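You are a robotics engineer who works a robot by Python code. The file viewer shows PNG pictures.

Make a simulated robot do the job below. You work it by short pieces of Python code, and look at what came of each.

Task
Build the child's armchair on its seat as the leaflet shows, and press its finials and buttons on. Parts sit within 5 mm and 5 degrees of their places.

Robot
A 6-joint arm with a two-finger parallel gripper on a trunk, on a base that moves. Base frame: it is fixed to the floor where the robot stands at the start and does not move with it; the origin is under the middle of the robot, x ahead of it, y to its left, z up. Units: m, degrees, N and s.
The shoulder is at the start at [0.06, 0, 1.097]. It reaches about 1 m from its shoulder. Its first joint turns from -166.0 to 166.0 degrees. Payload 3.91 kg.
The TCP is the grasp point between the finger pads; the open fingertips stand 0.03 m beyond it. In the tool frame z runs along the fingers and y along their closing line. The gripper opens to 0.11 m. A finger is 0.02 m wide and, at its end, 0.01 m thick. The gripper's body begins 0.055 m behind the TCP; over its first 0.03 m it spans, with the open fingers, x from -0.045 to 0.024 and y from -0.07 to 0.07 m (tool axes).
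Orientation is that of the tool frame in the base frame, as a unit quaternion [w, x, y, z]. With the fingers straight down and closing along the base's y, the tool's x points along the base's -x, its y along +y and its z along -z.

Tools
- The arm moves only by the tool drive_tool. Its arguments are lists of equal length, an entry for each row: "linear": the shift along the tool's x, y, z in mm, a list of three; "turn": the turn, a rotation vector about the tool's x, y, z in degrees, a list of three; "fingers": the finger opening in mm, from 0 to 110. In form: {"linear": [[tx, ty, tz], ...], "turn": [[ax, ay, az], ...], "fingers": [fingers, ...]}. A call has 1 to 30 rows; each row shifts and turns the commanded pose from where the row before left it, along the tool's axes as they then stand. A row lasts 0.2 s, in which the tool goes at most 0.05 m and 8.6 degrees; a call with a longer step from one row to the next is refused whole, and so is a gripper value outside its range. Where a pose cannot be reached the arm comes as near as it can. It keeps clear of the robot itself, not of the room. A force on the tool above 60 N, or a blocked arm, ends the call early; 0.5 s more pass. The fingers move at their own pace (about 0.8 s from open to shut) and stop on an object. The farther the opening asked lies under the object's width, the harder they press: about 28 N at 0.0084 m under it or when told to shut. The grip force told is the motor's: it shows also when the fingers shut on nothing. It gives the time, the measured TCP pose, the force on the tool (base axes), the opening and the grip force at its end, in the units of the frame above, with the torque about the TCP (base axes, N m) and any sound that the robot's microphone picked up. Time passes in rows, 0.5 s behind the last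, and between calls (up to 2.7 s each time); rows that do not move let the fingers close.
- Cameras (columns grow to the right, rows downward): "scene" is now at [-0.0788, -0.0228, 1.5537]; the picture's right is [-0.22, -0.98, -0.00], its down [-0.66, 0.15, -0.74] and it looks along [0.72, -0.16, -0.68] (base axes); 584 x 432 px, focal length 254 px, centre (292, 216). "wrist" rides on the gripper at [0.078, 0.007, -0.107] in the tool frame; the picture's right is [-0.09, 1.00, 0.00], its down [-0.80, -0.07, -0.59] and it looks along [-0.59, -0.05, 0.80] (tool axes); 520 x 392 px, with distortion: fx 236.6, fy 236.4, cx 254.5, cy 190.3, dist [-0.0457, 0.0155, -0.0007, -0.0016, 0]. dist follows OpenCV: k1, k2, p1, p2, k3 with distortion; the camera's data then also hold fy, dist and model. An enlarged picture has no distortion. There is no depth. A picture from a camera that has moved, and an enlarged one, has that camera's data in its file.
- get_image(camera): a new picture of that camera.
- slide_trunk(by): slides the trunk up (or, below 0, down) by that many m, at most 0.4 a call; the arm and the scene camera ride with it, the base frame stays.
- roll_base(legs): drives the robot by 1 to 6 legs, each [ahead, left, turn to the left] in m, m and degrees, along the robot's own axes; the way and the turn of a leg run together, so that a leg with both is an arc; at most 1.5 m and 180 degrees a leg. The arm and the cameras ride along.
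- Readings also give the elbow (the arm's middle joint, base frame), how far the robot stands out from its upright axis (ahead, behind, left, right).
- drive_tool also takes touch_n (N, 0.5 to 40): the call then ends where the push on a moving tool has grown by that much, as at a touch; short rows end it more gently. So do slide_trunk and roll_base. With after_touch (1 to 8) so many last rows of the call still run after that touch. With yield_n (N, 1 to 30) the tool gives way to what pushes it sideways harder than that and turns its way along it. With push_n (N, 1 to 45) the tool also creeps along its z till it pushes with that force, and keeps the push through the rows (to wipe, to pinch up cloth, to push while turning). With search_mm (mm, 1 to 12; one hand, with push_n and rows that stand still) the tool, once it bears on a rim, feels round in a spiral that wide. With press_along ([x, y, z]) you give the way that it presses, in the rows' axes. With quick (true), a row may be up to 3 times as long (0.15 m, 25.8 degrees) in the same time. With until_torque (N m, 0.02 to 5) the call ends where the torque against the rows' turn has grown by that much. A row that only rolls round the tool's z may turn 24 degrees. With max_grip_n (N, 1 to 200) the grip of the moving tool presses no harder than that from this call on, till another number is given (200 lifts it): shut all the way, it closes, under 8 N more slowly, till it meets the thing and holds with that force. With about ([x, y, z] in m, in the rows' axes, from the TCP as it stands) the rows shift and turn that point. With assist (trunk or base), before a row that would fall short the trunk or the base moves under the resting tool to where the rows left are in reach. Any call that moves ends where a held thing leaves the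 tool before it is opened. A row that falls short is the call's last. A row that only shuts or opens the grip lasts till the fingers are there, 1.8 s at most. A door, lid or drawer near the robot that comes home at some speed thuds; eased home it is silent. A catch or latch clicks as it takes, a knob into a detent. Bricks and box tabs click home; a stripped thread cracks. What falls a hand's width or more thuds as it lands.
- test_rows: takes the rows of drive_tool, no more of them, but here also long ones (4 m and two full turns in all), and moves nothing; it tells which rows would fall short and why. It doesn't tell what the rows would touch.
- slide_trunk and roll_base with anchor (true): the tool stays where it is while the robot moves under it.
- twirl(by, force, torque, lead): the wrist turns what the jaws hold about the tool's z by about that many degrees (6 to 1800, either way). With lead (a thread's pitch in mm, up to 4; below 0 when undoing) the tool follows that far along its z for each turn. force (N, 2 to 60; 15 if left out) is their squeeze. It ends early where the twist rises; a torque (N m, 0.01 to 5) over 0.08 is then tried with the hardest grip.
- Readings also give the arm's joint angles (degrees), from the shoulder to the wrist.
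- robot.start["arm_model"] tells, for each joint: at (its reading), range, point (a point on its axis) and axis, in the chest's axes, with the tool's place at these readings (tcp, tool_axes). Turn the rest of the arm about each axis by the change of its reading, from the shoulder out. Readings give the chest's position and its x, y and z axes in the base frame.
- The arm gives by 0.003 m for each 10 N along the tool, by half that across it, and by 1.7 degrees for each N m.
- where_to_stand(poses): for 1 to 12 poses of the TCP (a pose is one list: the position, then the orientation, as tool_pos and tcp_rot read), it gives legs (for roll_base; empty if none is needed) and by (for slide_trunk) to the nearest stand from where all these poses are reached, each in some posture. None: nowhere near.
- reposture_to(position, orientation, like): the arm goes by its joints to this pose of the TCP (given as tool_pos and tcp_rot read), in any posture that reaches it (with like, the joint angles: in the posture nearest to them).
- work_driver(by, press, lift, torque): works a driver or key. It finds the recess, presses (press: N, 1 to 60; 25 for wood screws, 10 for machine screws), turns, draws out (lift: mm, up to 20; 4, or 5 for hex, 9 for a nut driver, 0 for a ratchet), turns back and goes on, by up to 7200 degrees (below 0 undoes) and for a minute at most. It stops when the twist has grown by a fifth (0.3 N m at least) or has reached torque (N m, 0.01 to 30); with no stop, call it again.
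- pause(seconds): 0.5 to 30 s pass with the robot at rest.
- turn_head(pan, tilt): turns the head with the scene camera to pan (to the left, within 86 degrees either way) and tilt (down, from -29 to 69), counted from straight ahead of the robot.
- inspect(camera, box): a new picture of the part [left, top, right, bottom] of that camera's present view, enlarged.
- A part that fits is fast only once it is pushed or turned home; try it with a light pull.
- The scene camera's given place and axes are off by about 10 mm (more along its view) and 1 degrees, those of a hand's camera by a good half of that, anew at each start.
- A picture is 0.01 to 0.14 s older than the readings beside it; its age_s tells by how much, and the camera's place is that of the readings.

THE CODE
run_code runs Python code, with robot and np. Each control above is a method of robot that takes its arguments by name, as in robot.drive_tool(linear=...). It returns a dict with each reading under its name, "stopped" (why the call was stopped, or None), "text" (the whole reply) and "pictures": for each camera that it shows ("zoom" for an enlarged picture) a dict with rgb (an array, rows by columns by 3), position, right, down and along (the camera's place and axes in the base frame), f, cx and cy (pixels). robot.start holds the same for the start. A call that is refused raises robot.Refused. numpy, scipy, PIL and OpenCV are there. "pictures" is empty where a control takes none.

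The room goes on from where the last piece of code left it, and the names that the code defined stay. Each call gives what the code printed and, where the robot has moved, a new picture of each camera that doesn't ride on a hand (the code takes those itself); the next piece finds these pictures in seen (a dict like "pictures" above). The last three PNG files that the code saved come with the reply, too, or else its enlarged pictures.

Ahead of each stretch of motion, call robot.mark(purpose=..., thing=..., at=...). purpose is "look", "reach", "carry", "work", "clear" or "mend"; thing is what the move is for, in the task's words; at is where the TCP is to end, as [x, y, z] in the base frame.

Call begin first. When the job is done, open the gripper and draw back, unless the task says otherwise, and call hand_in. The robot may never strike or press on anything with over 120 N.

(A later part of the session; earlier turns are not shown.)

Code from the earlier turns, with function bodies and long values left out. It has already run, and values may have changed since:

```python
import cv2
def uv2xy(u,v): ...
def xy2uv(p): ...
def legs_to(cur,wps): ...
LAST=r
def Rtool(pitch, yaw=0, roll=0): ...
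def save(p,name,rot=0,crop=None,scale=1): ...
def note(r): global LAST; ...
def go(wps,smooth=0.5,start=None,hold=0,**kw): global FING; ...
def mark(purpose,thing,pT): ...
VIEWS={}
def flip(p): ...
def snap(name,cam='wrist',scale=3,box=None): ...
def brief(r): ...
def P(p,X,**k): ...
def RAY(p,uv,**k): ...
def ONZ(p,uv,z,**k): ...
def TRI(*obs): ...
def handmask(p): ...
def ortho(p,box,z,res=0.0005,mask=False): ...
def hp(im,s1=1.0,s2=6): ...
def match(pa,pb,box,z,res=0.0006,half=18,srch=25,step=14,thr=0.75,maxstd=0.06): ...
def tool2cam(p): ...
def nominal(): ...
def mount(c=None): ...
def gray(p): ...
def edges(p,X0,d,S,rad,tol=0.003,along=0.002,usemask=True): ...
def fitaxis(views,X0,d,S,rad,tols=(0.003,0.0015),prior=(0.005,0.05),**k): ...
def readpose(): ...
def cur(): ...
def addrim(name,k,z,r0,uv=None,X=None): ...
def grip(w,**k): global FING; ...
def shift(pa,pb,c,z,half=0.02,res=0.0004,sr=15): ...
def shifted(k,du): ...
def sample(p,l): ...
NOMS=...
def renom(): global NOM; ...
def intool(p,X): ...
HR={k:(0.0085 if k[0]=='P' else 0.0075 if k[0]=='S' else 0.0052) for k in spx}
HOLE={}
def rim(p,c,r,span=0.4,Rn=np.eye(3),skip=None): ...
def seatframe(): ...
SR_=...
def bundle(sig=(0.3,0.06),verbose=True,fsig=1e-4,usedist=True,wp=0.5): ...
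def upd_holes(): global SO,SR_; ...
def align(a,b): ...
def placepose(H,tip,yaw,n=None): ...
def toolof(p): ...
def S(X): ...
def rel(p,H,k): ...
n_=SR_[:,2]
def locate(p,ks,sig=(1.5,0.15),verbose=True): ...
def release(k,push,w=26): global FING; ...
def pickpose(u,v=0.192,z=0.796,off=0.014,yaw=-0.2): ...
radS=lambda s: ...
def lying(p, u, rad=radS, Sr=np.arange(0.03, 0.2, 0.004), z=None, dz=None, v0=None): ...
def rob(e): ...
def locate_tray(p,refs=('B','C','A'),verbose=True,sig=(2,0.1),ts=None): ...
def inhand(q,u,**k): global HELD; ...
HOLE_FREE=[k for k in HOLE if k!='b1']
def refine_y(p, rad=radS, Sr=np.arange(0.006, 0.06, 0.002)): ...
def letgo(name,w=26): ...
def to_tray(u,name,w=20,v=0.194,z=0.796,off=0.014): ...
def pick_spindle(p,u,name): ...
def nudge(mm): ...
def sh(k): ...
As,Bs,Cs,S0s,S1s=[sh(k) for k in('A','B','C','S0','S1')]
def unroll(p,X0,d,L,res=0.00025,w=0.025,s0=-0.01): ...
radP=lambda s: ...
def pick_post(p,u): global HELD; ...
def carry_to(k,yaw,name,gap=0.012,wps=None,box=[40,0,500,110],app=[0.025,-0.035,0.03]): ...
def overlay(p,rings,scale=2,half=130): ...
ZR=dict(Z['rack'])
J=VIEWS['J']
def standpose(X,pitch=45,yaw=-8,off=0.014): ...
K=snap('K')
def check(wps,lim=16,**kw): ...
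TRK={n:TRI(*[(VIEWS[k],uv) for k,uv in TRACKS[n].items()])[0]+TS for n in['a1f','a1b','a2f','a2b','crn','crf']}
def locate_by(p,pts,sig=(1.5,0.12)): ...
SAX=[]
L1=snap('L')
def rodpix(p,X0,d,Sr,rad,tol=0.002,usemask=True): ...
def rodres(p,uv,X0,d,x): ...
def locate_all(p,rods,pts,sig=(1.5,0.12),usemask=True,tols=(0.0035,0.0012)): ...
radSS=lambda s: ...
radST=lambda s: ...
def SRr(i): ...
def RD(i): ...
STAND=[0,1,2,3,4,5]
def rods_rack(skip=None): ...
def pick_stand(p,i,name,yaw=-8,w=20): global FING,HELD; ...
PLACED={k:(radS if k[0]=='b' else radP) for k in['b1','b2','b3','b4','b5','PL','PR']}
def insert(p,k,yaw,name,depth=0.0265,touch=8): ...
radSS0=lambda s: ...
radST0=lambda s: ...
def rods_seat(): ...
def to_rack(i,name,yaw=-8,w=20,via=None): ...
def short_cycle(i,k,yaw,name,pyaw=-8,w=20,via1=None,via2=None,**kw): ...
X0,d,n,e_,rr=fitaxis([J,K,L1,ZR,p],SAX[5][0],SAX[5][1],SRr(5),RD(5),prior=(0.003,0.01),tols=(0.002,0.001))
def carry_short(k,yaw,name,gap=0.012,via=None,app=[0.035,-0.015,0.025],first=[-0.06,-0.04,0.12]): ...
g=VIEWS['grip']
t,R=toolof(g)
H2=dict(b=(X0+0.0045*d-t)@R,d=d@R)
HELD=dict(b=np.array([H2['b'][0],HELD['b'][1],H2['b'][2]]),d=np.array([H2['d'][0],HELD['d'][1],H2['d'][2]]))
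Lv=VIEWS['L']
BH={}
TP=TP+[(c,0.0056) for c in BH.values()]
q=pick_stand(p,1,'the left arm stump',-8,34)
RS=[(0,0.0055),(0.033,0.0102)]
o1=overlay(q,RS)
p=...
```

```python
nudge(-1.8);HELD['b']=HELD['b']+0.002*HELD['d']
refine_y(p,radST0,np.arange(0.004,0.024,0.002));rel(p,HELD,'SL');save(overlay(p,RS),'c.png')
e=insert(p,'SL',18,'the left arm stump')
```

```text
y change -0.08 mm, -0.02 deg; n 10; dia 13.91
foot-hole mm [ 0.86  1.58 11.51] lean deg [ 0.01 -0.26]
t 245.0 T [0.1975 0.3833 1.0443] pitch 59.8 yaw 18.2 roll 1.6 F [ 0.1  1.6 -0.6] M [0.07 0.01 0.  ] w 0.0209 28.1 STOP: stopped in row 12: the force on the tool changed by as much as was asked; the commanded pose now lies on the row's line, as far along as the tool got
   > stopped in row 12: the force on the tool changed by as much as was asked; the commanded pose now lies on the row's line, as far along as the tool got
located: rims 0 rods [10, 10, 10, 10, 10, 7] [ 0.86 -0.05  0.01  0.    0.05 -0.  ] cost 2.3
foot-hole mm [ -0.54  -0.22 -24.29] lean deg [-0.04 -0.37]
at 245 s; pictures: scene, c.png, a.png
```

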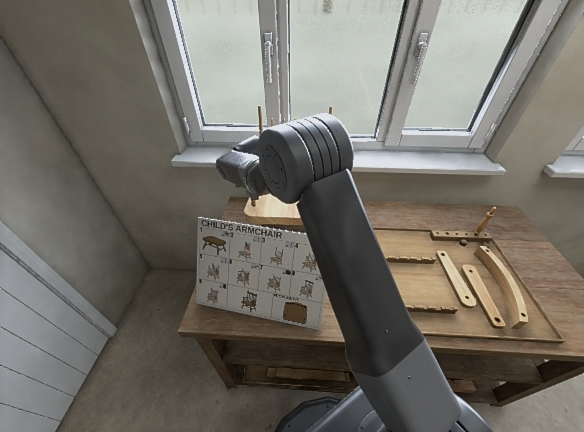

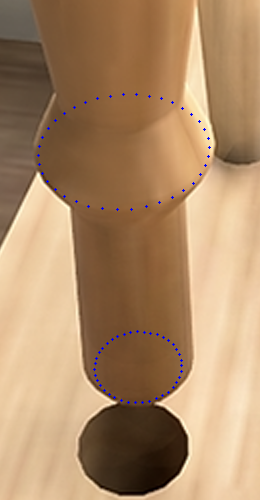

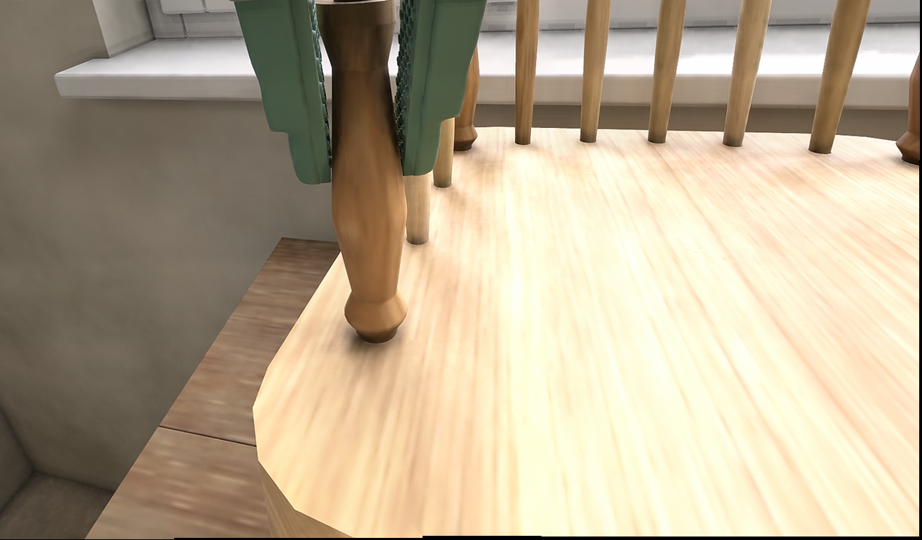

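```python
HOLE_FREE.remove('SL');PLACED['SL']=radST0
letgo('the left arm stump',w=34)
p=to_rack(4,'the right arm stump',-22,34,[([0.42,0.32,1.13],Rtool(63,10),34),([0.70,0.33,1.08],Rtool(66,-6),34)])
q=pick_stand(p,4,'the right arm stump',-22,34);STAND.remove(4);HELD['b']=HELD['b']+0.004*HELD['d']
o1=overlay(q,RS)
p=carry_short('SR',4,'the right arm stump',via=[([0.68,0.35,1.10],Rtool(63,-3),0)],first=[-0.04,-0.07,0.10])
refine_y(p,radST0,np.arange(0.004,0.024,0.002));rel(p,HELD,'SR');save(np.hstack([o1,overlay(p,RS)]),'c.png')
```

```text
t 246.1 T [0.1966 0.3818 1.0427] pitch 60.5 yaw 18.2 roll 1.7 F [-0.1  0.8  0. ] M [ 0.   -0.03  0.03] w 0.0339 0.0  
   > mean force: [0.47, 0.61, 0.42]
OK rows 28 err 0.0 min [-91  33   0  44 -11  32 -23] max [-19  71   0  81  15  44  25] step [4 3 0 4 2 2 3] end [-19  71   0  44  15  32 -23]
t 252.9 T [1.0569 0.3615 0.9025] pitch 54.8 yaw -22.1 roll 0.2 F [-0.2  0.7  1. ] M [0.02 0.01 0.  ] w 0.0339 0.0  
located: rims 5 rods [16] [-0.45 -0.62 -2.6  -0.03  0.    0.06] cost 4.0
OK rows 8 err 0.0 min [-21  70   0  24  10  31 -23] max [-19  81   0  45  15  40 -18] step [0 2 0 4 1 2 1] end [-21  81   0  24  10  40 -18]
t 254.8 T [1.0814 0.4242 0.8826] pitch 55.0 yaw -22.0 roll -0.1 F [0.9 0.  0.8] M [-0.03 -0.    0.04] w 0.0339 0.0  
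located: rims 3 rods [16] [ 0.01 -0.33 -1.99 -0.01 -0.    0.06] cost 2.7
axis in tool [-0.0005  0.0005  0.0143]
t 255.5 T [1.0817 0.425  0.8816] pitch 55.1 yaw -22.0 roll -0.1 F [-0.3  0.5  0.5] M [-0.01 -0.01 -0.02] w 0.0209 28.1  
   > mean force: [-0.18, -0.1, 0.04]
located: rims 3 rods [] [-0.77 -0.77 -2.48 -0.02  0.02  0.05] cost 2.1
y change 0.58 mm, -0.14 deg; n 11; dia nan
{'b': array([0.06  , 0.0007, 0.1003]), 'd': array([-0.5715, -0.0061, -0.8206])} perp 0.008075988801408994
OK rows 22 err 0.0 min [-70  37   0  24  -9  37 -31] max [-20  81   0  76  17  43  17] step [4 6 0 8 3 2 6] end [-70  42   0  72  -9  37  17]
t 261.0 T [0.4759 0.3889 1.0803] pitch 60.8 yaw 3.7 roll 0.1 F [-1.   0.2 -0.7] M [-0.02  0.    0.04] w 0.0209 28.1  
located: rims 1 rods [10, 10, 10, 10, 8, 10, 5, 5] [ 0.05  0.74 -0.61 -0.01  0.   -0.02] cost 6.3
foot-hole mm [-0.12  0.8  10.81] lean deg [-0.04 -0.21]
y change -0.22 mm, 0.06 deg; n 10; dia 13.86
foot-hole mm [ 0.1   0.81 10.81] lean deg [-0.11 -0.21]
at 261 s; pictures: scene, b.png, c.png
```

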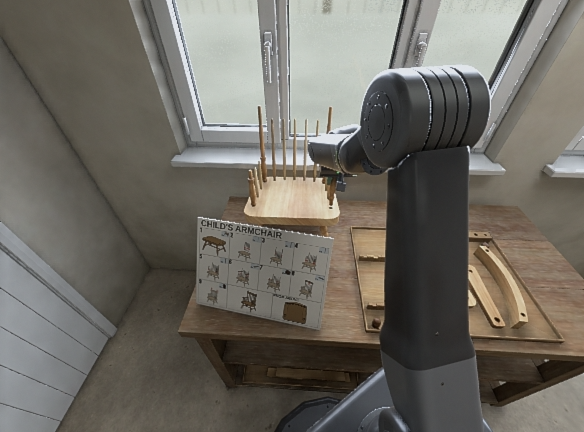

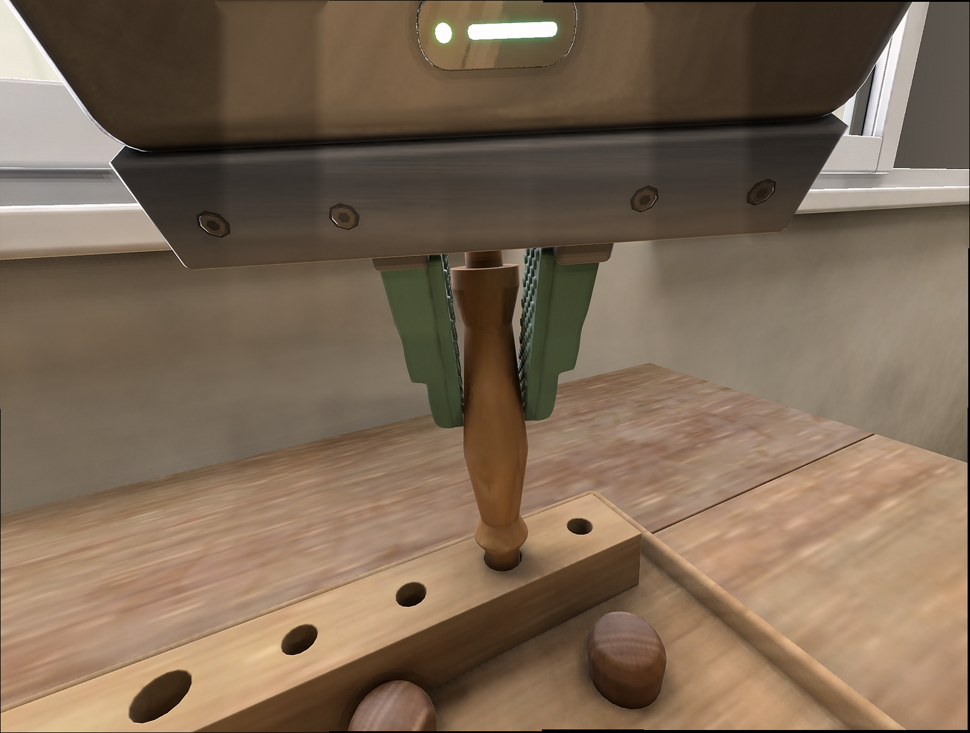

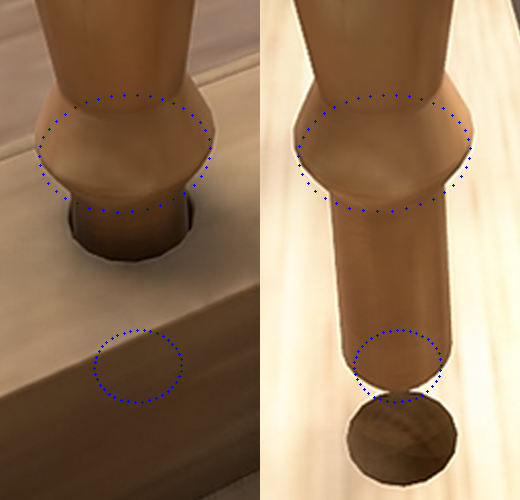

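```python
nudge(-0.9);HELD['b']=HELD['b']+0.001*HELD['d'];refine_y(p,radST0,np.arange(0.004,0.024,0.002))
e=insert(p,'SR',4,'the right arm stump')
assert e[2]<-23.5
HOLE_FREE.remove('SR');PLACED['SR']=radST0
letgo('the right arm stump',w=36)
ims=[ortho(v,[0.88,1.13,0.04,0.42],0.784,0.0005) for v in(S0s,As,Cs)]
save(np.hstack(ims),'b.png')
```

```text
y change -0.05 mm, 0.03 deg; n 10; dia 13.96
t 264.1 T [0.4765 0.3821 1.042 ] pitch 60.9 yaw 4.2 roll 0.2 F [-0.1  0.5  1.9] M [-0.06  0.11 -0.01] w 0.0209 27.6 STOP: stopped in row 12: the force on the tool changed by as much as was asked; the commanded pose now lies on the row's line, as far along as the tool got
   > stopped in row 12: the force on the tool changed by as much as was asked; the commanded pose now lies on the row's line, as far along as the tool got
located: rims 0 rods [10, 10, 10, 10, 8, 10, 7, 8] [-0.39 -0.24  0.75  0.02  0.04 -0.01] cost 4.7
foot-hole mm [  0.19   0.19 -26.38] lean deg [-0.04 -0.07]
t 265.1 T [0.4775 0.383  1.0429] pitch 61.0 yaw 4.1 roll 0.3 F [-0.1  0.8  0.2] M [-0.02  0.02  0.01] w 0.0359 0.2  
   > mean force: [0.43, -0.39, -0.03]
at 265 s; pictures: scene, a.png, b.png
```

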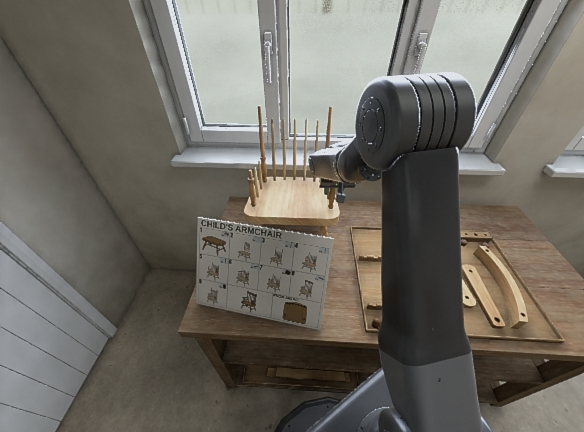

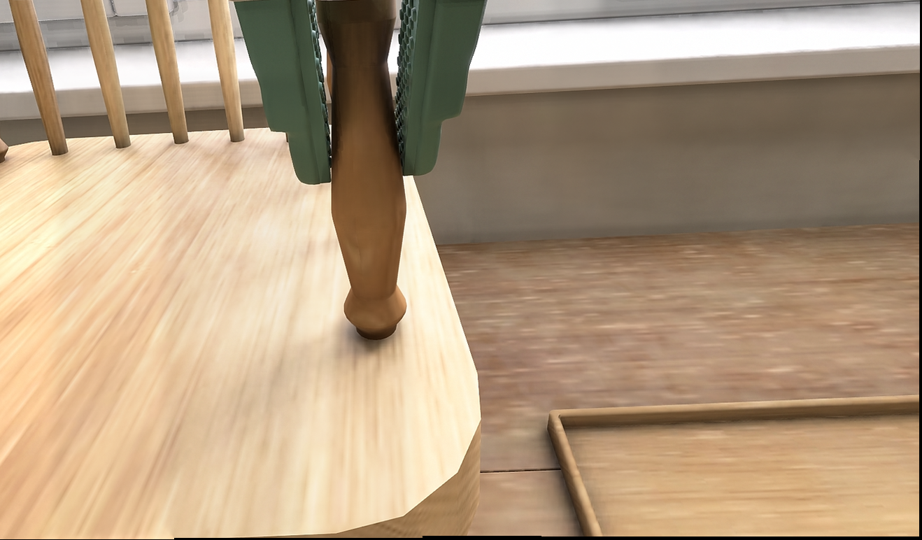

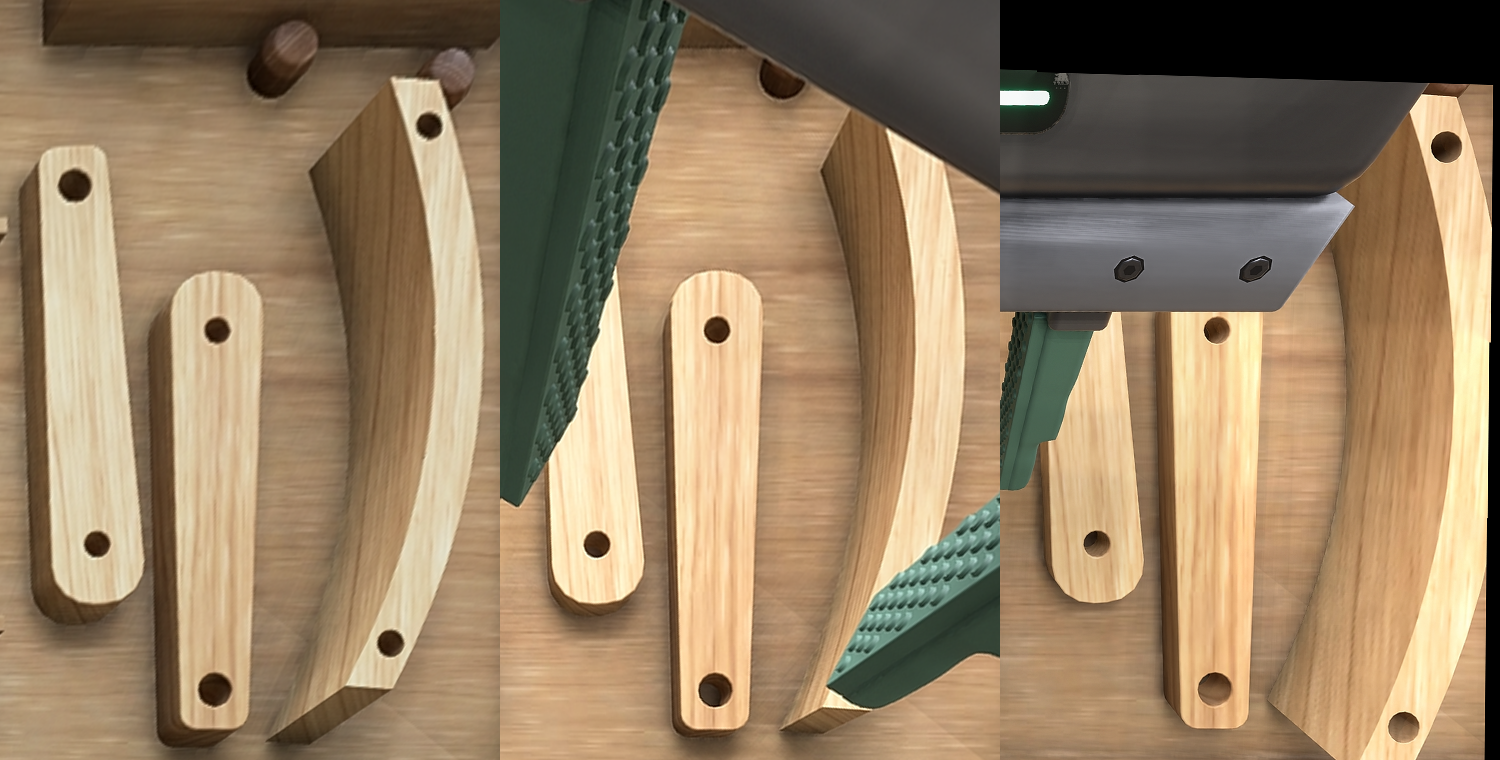

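```python
def armgrasp(f,b,pitch=62):
    d=(b-f);d[2]=0;d/=np.linalg.norm(d);yaw=np.degrees(np.arctan2(-d[0],d[1]));R=Rtool(pitch,yaw);c=f+0.081*d;c[2]=0.7797
    return c-0.0235*R[:,2],R,yaw
G,Ra,ya=armgrasp(TRK['a1f'],TRK['a1b']);print(G,ya)
t,R=cur()
wps=[(t-0.09*R[:,2],R,None,0.15),([0.70,0.30,1.06],Rtool(85,0),48),(G+[0,0,0.09],Rtool(74,ya),52,0.18)]
assert check(wps);mark('reach','the left armrest',G);r=go(wps)
q=snap('SA','scene',6,[235,95,345,230]);save(q,'b.png')
L=legs_to(LAST['robot x, y, heading'],[(*uv2xy(0.32,-0.305),15.2)]);print(L)
r=note(robot.roll_base(legs=L,anchor=True));brief(r);print(xy2uv(r['robot x, y, heading']),r['joint angles'],r['trunk travel left (down, up)'])
p=snap('M');NOMS.append(sample(p,LAST));save(p,'a.png',scale=0.7);locate_all(p,[],TP[:6]);print(toolof(p)[0])
q=snap('SB','scene',6,[280,90,400,235]);save(q,'c.png')
```

```text
[0.9241 0.218  0.8004] 3.5205986088023677
OK rows 19 err 0.0 min [-70  34   0  72  -9  32 -49] max [-21  57   0  79  16  59  18] step [4 3 0 2 3 5 6] end [-21  57   0  74  16  37 -49]
t 270.3 T [0.9227 0.2169 0.8905] pitch 74.2 yaw 3.2 roll -0.2 F [ 0.8 -0.4 -0.2] M [ 0.02 -0.02 -0.06] w 0.0521 0.1  
[[-0.16022958119032238, 0.1211340956531253, 0.0]]
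t 274.9 T [0.9223 0.2167 0.891 ] pitch 74.2 yaw 3.3 roll -0.2 F [0.4 0.  0.4] M [0.01 0.   0.04] w 0.0521 0.0  
[ 0.3192 -0.3077] [-7.3, 70.9, 0.0, 40.6, 14.1, 58.7, -56.7] [-0.511, 0.029]
located: rims 4 rods [] [-0.98 -0.07 -1.51  0.02  0.01  0.04] cost 2.6
[0.9213 0.2156 0.892 ]
at 275 s; pictures: scene, b.png, a.png, c.png
```

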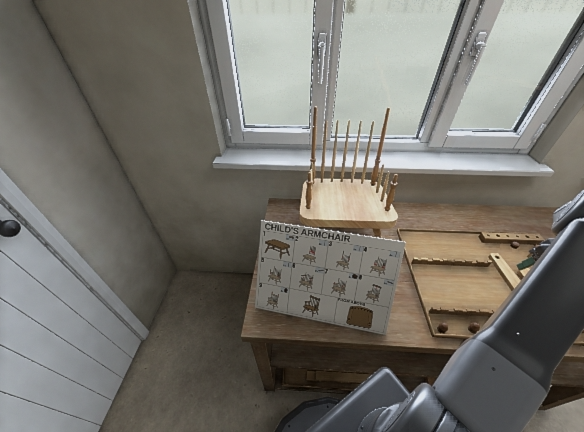

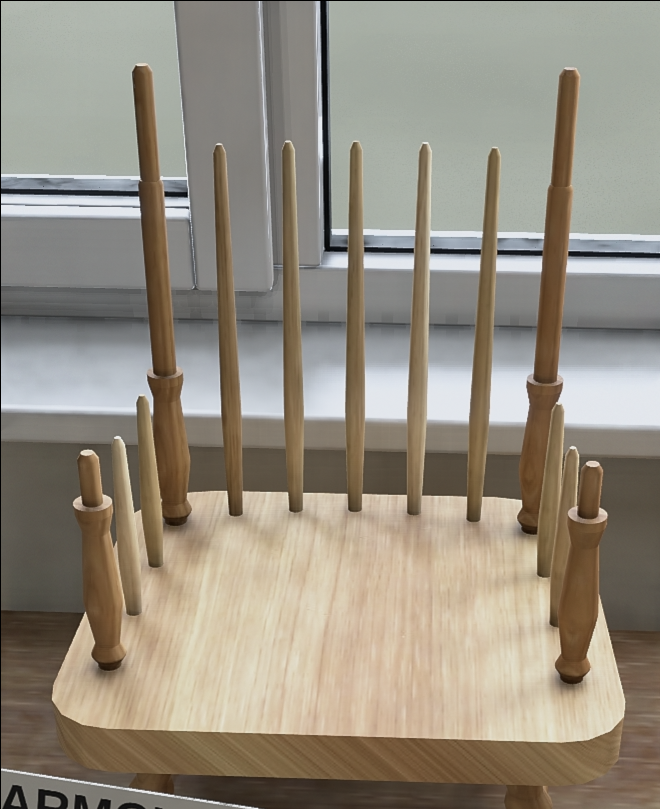

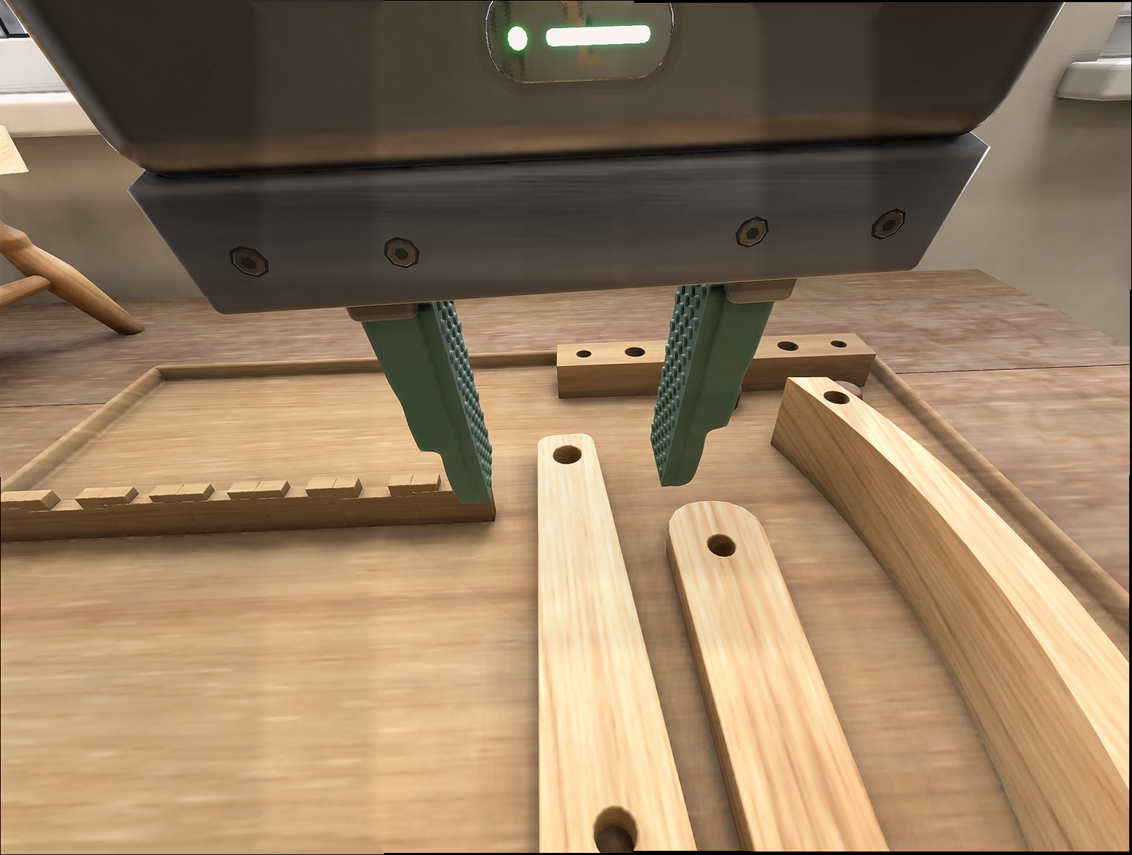

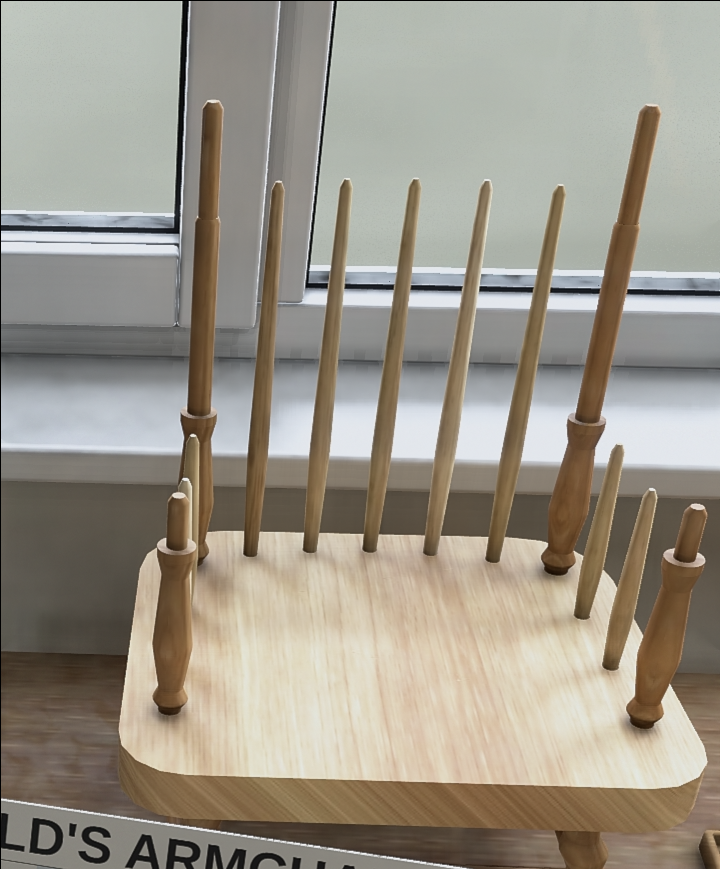

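```python
SA,SB=VIEWS['SA'],VIEWS['SB']
radP2=lambda s:radP(s)
def rodset(ks): return [(HOLE[k]-0.026*n_,n_,np.arange(0.031,0.05,0.002) if PLACED[k] in(radS,radSS0) else np.arange(0.044,0.06,0.002),PLACED[k]) for k in ks]
for v in(SA,SB): locate_all(v,rodset(['b1','b2','b3','b4','b5','SL','SR']),[],sig=(2,0.1),usemask=False,tols=(0.003,0.0015))
tA={'PL':(142,65),'b1':(219,144),'b2':(288.5,141.5),'b3':(356,142),'b4':(425,143),'b5':(494.5,148),'PR':(569.5,69),'l1':(142,396),'l2':(118,437),'SL':(87,452),'r1':(559,404.5),'r2':(573,448),'SR':(592,464)}
tB={'PL':(212.5,101.5),'b1':(278.5,182),'b2':(346.5,179),'b3':(415.5,179),'b4':(487,180.5),'b5':(560,185),'PR':(651.5,105.5),'l1':(193,435.5),'l2':(186,479),'SL':(178,495),'r1':(620,445),'r2':(652.5,489.5),'SR':(697,506.5)}
for k in tA:
    X,e=TRI((SA,tA[k]),(SB,tB[k]));print(k,(S(X)-S(HOLE[k])).round(1),e)
G,Ra,ya=armgrasp(TRK['a1f'],TRK['a1b'])
wps=[(G+[0,0,0.035],Ra,52,0.1),(G,Ra,52,0.05)]
assert check(wps);r=go(wps,start=toolof(VIEWS['M']),smooth=0.4)
p=snap('M2');locate_all(p,[],TP[:6]);t,R=toolof(p);print(t,G,[(TRK[k]-t)@R for k in('a1f','a1b')]);save(p,'a.png',scale=0.7)
```

```text
located: rims 0 rods [10, 10, 10, 10, 10, 8, 7] [-0.25  0.34 -0.47 -0.01 -0.01 -0.01] cost 1.7
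located: rims 0 rods [10, 10, 10, 10, 10, 8, 8] [-0.3   0.69 -0.94 -0.02  0.02  0.02] cost 2.0
PL [ -0.9   8.9 297.8] [0.35, 0.35]
b1 [  0.6   4.  250.7] [0.56, 0.56]
b2 [  0.5   6.4 250. ] [0.46, 0.46]
b3 [  0.2   4.1 250.3] [0.33, 0.33]
b4 [  0.6   3.8 250.9] [0.47, 0.47]
b5 [  0.9   4.9 250.6] [0.31, 0.31]
PR [  0.4   6.1 298.7] [0.39, 0.39]
l1 [  0.1   2.5 118.4] [0.1, 0.1]
l2 [  0.3   2.4 119. ] [0.5, 0.5]
SL [ -0.1   3.1 138.8] [0.48, 0.48]
r1 [  0.1   0.6 119.2] [0.42, 0.42]
r2 [ -0.3   0.5 119.6] [0.36, 0.36]
SR [ -0.6   1.5 139.4] [0.34, 0.34]
OK rows 9 err 0.0 min [ -7  71   0  41  15  47 -73] max [ -4  78   0  43  31  58 -58] step [1 1 0 1 5 3 5] end [ -4  78   0  42  31  47 -73]
t 277.0 T [0.9254 0.2195 0.8137] pitch 61.3 yaw 3.2 roll 0.9 F [-2.1  2.7 24.7] M [ 0.1   0.72 -0.04] w 0.0524 1.8  
located: rims 1 rods [] [-0.29 -0.66  0.1   0.01 -0.01 -0.  ] cost 0.1
[0.9251 0.2198 0.8143] [0.9241 0.218  0.8004] [array([ 0.0776,  0.0003, -0.0077]), array([-0.0799,  0.0013,  0.0782])]
at 277 s; pictures: scene, a.png
```

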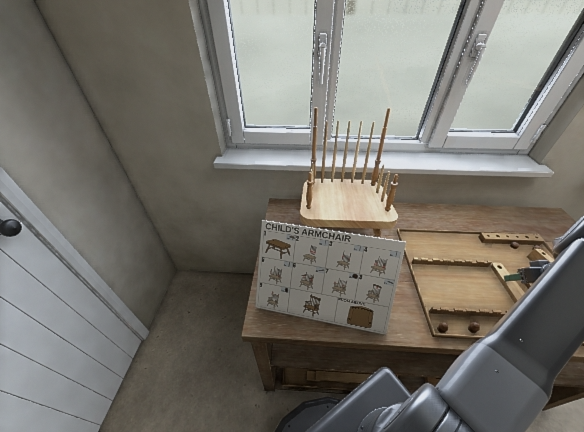

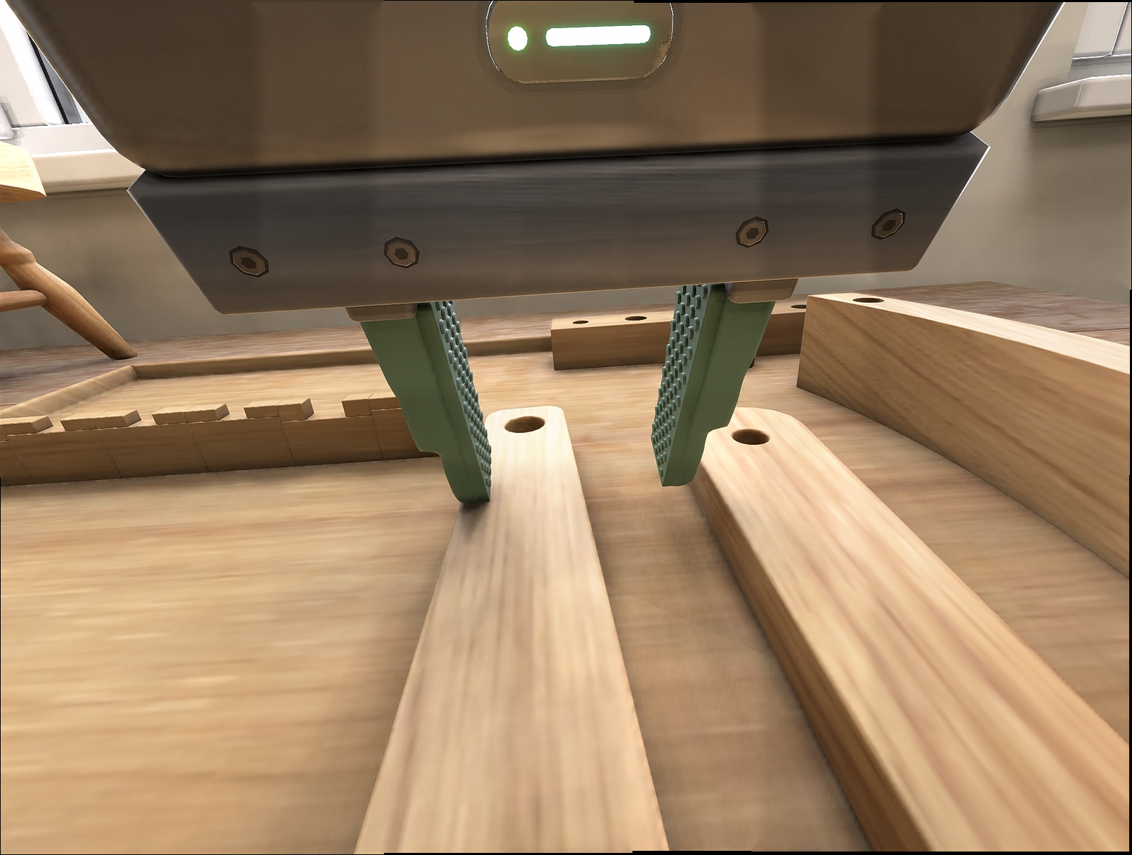

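```python
def draw(p,pts,col=(0,0,255)):
    im=p['rgb'].copy()
    for X in pts:
        q=P(p,X);cv2.drawMarker(im,(int(q[0]),int(q[1])),col,cv2.MARKER_CROSS,14,1)
    return im
p['extra']=np.zeros(6)
pts=list(TRK.values())+list(BH.values())+[[0.5825,0.472,0.775]]
save(np.vstack([draw(VIEWS['M'],pts)[400:900],draw(p,pts)[350:850]]),'a.png')
q=snap('Sx','scene',5,[395,215,560,345]);save(draw(q,pts),'b.png')
print(LAST['text'])
```

```text
clock: 277.0
tool_pos: [1.1557, -0.564, 0.8143]
tcp_rot: [0.195, -0.573, 0.781, 0.154]
ft_force: [-1.0, 3.3, 24.7]
wrist_torque: [0.34, 0.64, -0.04]
width: 0.0524
finger_force: 1.8
joint angles: [-3.6, 77.7, 0.0, 40.3, 31.6, 49.4, -72.0]
elbow: [0.849, -0.6969, 1.2366]
joints allow a turn about the tool's z of: [240.0, -100.0]
trunk travel left (down, up): [-0.511, 0.029]
robot x, y, heading: [0.4039, -0.8458, 15.2]
stands out: [0.845, 0.28, 0.28, 0.28]
chest position: [0.4026, -0.8425, 1.0954]
chest axes: [[0.965, 0.2623, 0.0006], [-0.2623, 0.965, 0.0], [-0.0005, -0.0002, 1.0]]
head pan, tilt: [58.0, 42.0]
at 277 s; pictures: a.png, b.png
```

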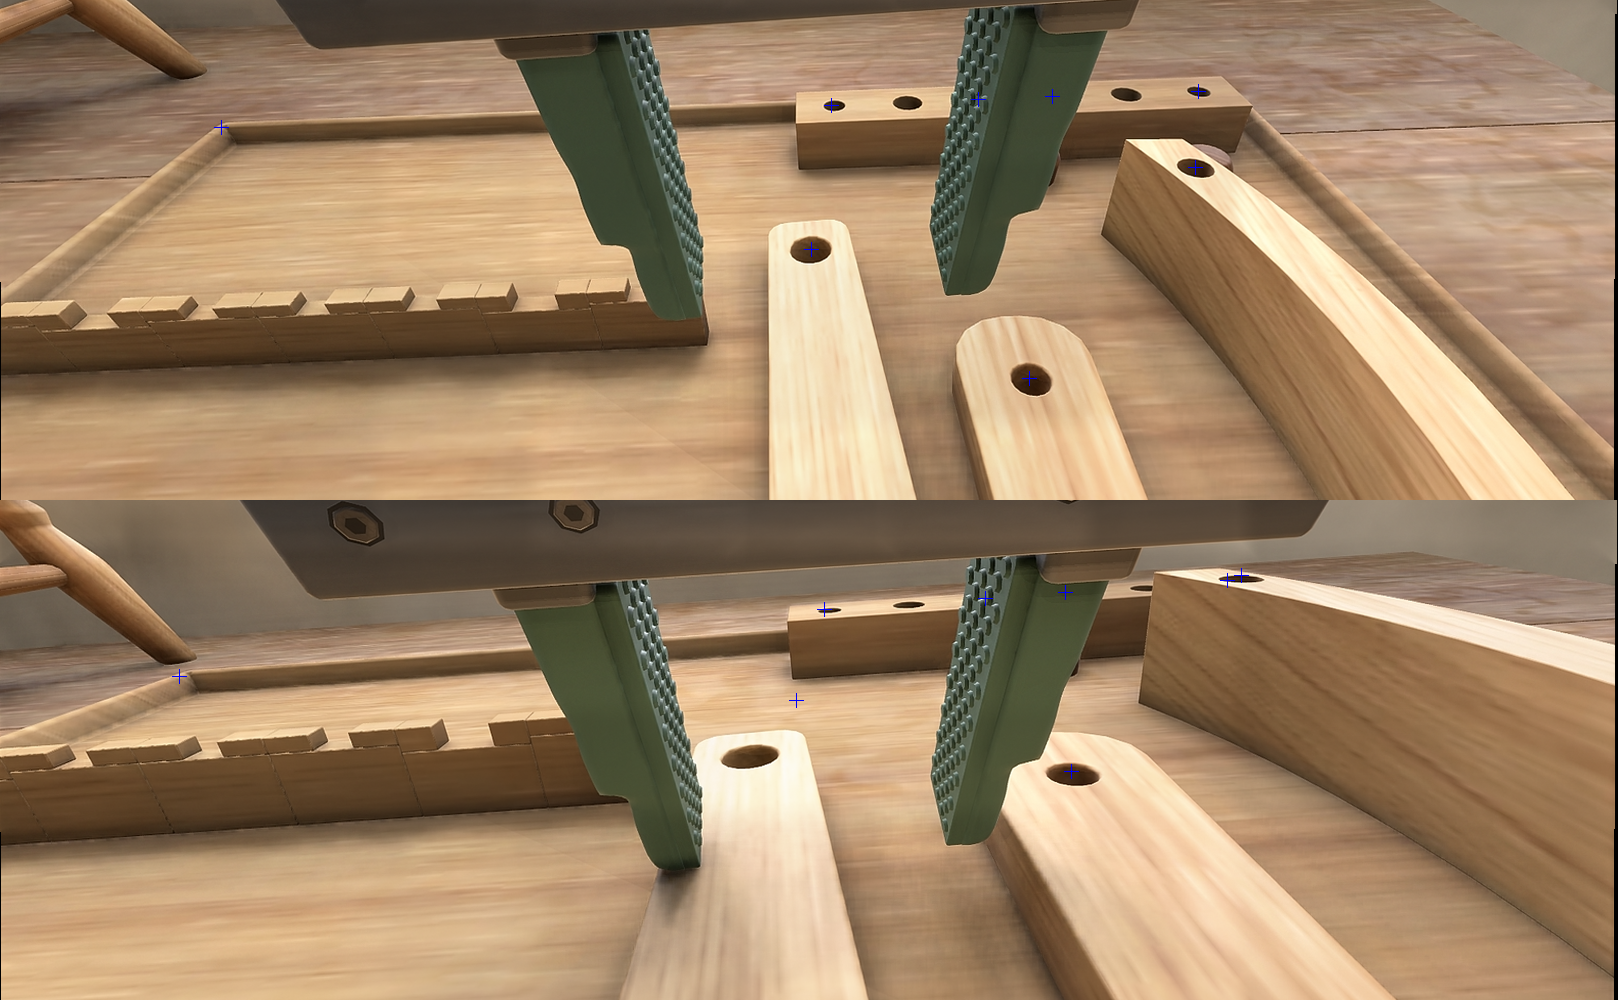

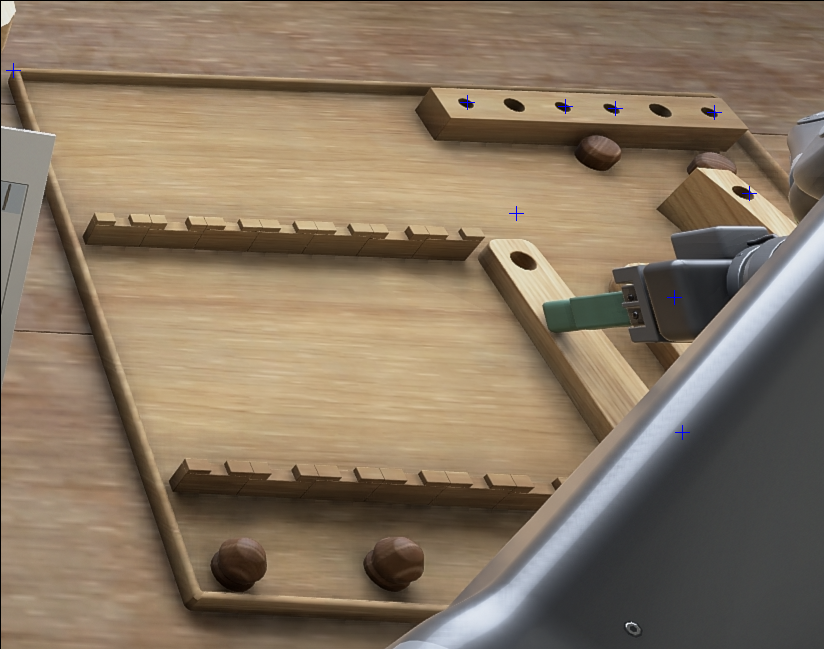

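```python
locate_all(p,[],TP[1:3]+TP[6:])
c,r1,e=rim(p,ONZ(p,(749,606),0.7840),0.0084);print(c,r1,e)
E1=ONZ(p,np.array([(357,852),(452,530),(668,852),(600,570)])/0.7,0.784);print(E1)
dA=np.array([0,0,0.]);mid0=(E1[0]+E1[2])/2
t,R=cur();tc=t.copy();tc[2]=0.8004
Gn=G+(c-TRK['a1b'])*[1,1,0]
mark('mend','the left armrest',Gn)
wps=[(tc+[0,0,0.04],Ra,52,0.1),(Gn+[0,0,0.05],Ra,52,0.1)]
assert check(wps);r=go(wps,start=(tc,Ra),smooth=0.3)
p=snap('M3');locate_all(p,[],TP[1:3]+TP[6:]);save(p,'a.png')
```

```text
located: rims 1 rods [] [-0.29 -0.66  0.1   0.01 -0.01 -0.  ] cost 0.1
[0.9039 0.2827 0.784 ] 0.008423823063074704 0.12326970093718898
[[0.8914 0.1325 0.784 ]
 [0.8888 0.2097 0.784 ]
 [0.9344 0.1299 0.784 ]
 [0.929  0.1882 0.784 ]]
OK rows 7 err 0.0 min [ -4  70   0  41  31  47 -77] max [ -1  77   0  52  32  50 -72] step [1 2 0 3 1 1 2] end [ -1  70   0  52  32  47 -77]
t 278.9 T [0.9094 0.174  0.8496] pitch 61.9 yaw 3.2 roll 0.0 F [ 0.5 -0.4  0.1] M [ 0.    0.02 -0.02] w 0.0519 0.0  
located: rims 3 rods [] [-0.32 -0.45 -0.44 -0.03  0.01 -0.03] cost 3.2
at 279 s; pictures: scene, a.png
```

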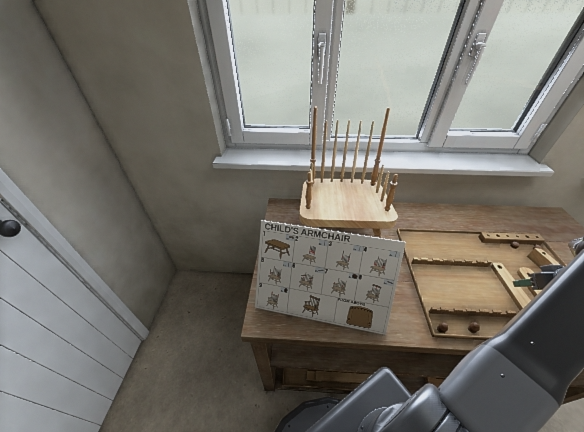

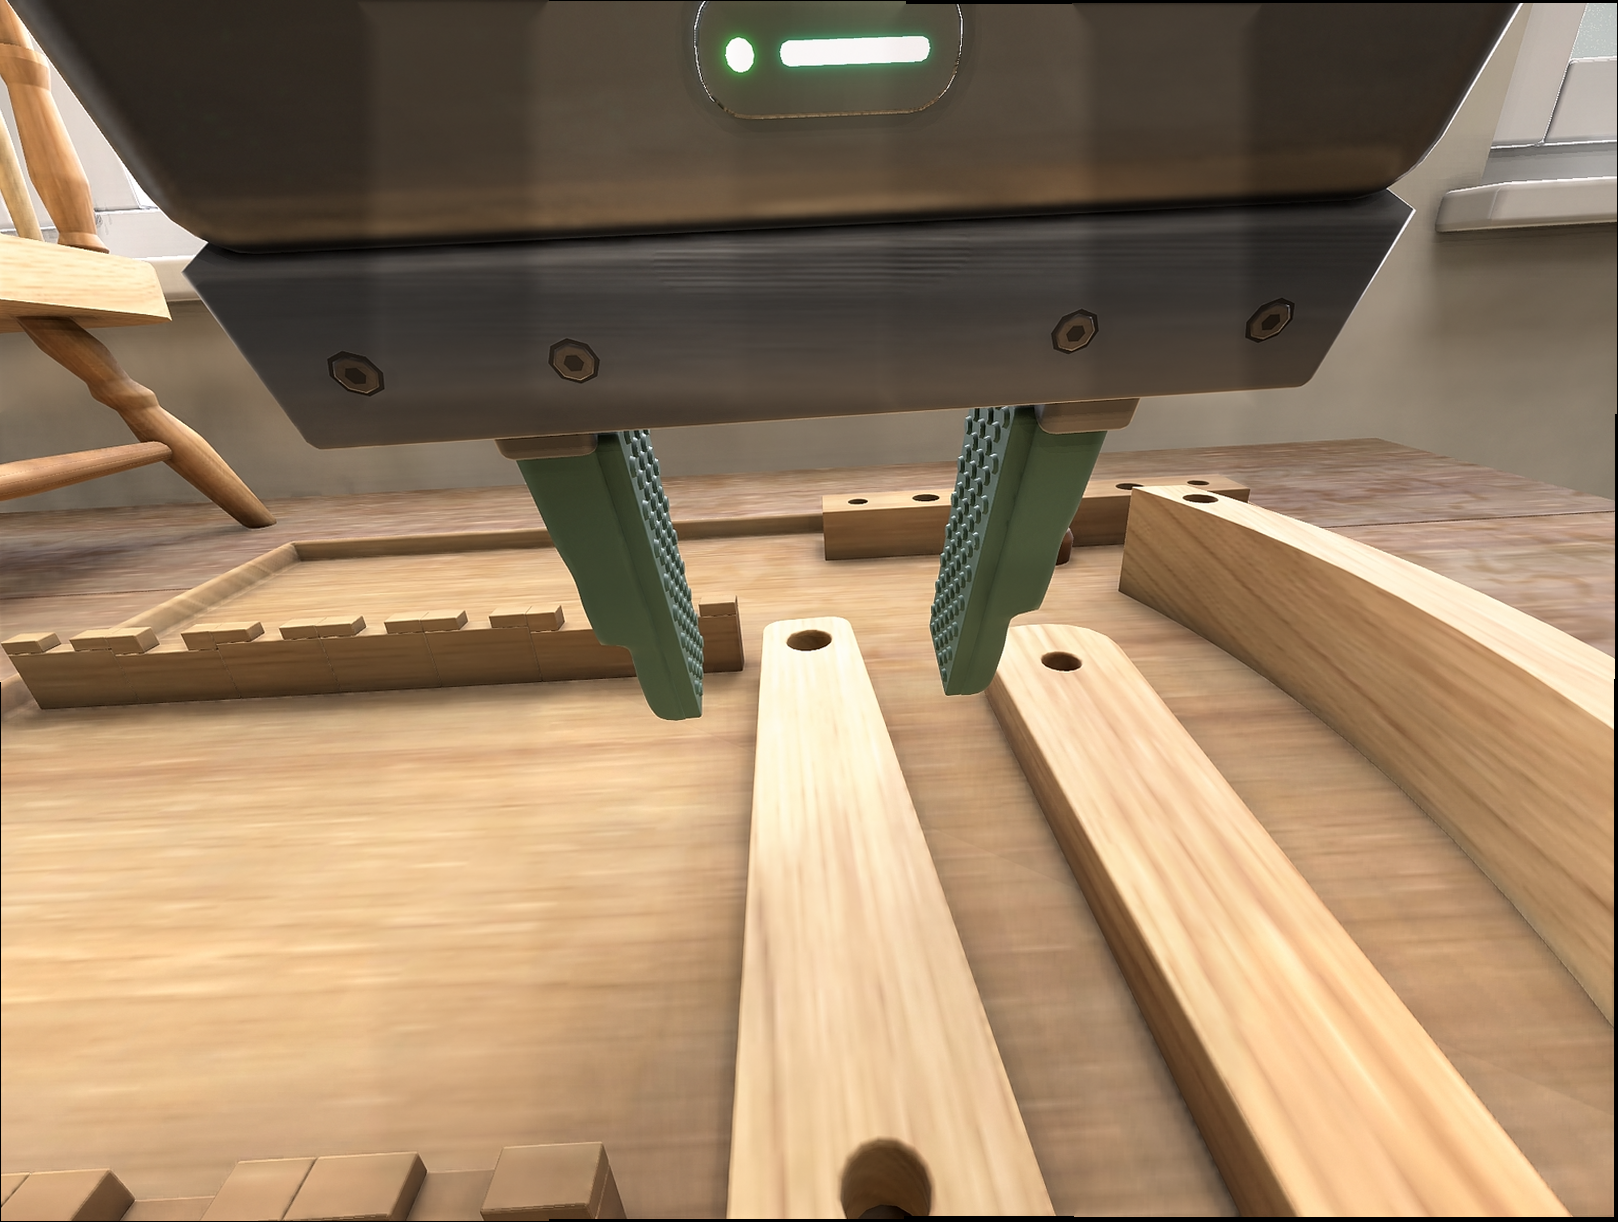

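```python
cb,r1,e=rim(p,ONZ(p,(809,640),0.7840),0.0084);print(cb,r1,e)
cf=ONZ(p,(886,1187),0.7837);print(cf,np.linalg.norm(cb-cf))
dd=(cb-cf)/np.linalg.norm(cb-cf);cf=cb-0.1795*dd
G,Ra,ya=armgrasp(cf,cb);print(G,ya)
mark('reach','the left armrest',G)
r=go([(G+[0,0,0.03],Ra,52,0.025),(G,Ra,52,0.025)],start=toolof(p),smooth=0.2,touch_n=6)
assert not r['stopped']
q=snap('M4');locate_all(q,[],TP[1:3]+TP[6:]);t,R=toolof(q);c2,r1,e=rim(q,cb,0.0084);print(t,c2,(c2-t)@R)
r=grip(0)
q=snap('M5');NOMS.append(sample(q,LAST));locate_all(q,[],TP[1:3]+TP[6:]);t,R=toolof(q);c2,r1,e=rim(q,cb,0.0084);print(t,c2,r1,e,(c2-t)@R);save(q,'a.png')
```

```text
[0.9036 0.2824 0.784 ] 0.008407377651632235 0.09071374925542727
[0.914  0.1046 0.7837] 0.17814105621557008
[0.91   0.1731 0.8004] 3.3556642288621457
t 281.6 T [0.9098 0.1732 0.7987] pitch 62.1 yaw 3.7 roll 0.2 F [ 0.3 -0.2 -0.4] M [-0.    0.01 -0.01] w 0.0519 0.1  
located: rims 0 rods [] [0. 0. 0. 0. 0. 0.] cost 0.0
[0.9098 0.1732 0.7987] [0.905  0.2821 0.784 ] [-0.0895 -0.0023  0.0639]
t 282.8 T [0.911  0.1739 0.8006] pitch 62.1 yaw 3.8 roll -0.2 F [-0.1  0.2  0.1] M [-0.04  0.   -0.03] w 0.0408 28.0  
   > mean force: [-0.01, 0.0, 0.12]
located: rims 0 rods [] [0. 0. 0. 0. 0. 0.] cost 0.0
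[0.911  0.1739 0.8006] [0.9047 0.2806 0.784 ] 0.00830714526490248 0.153201954564687 [-0.0868 -0.0007  0.0646]
at 283 s; pictures: scene, a.png
```

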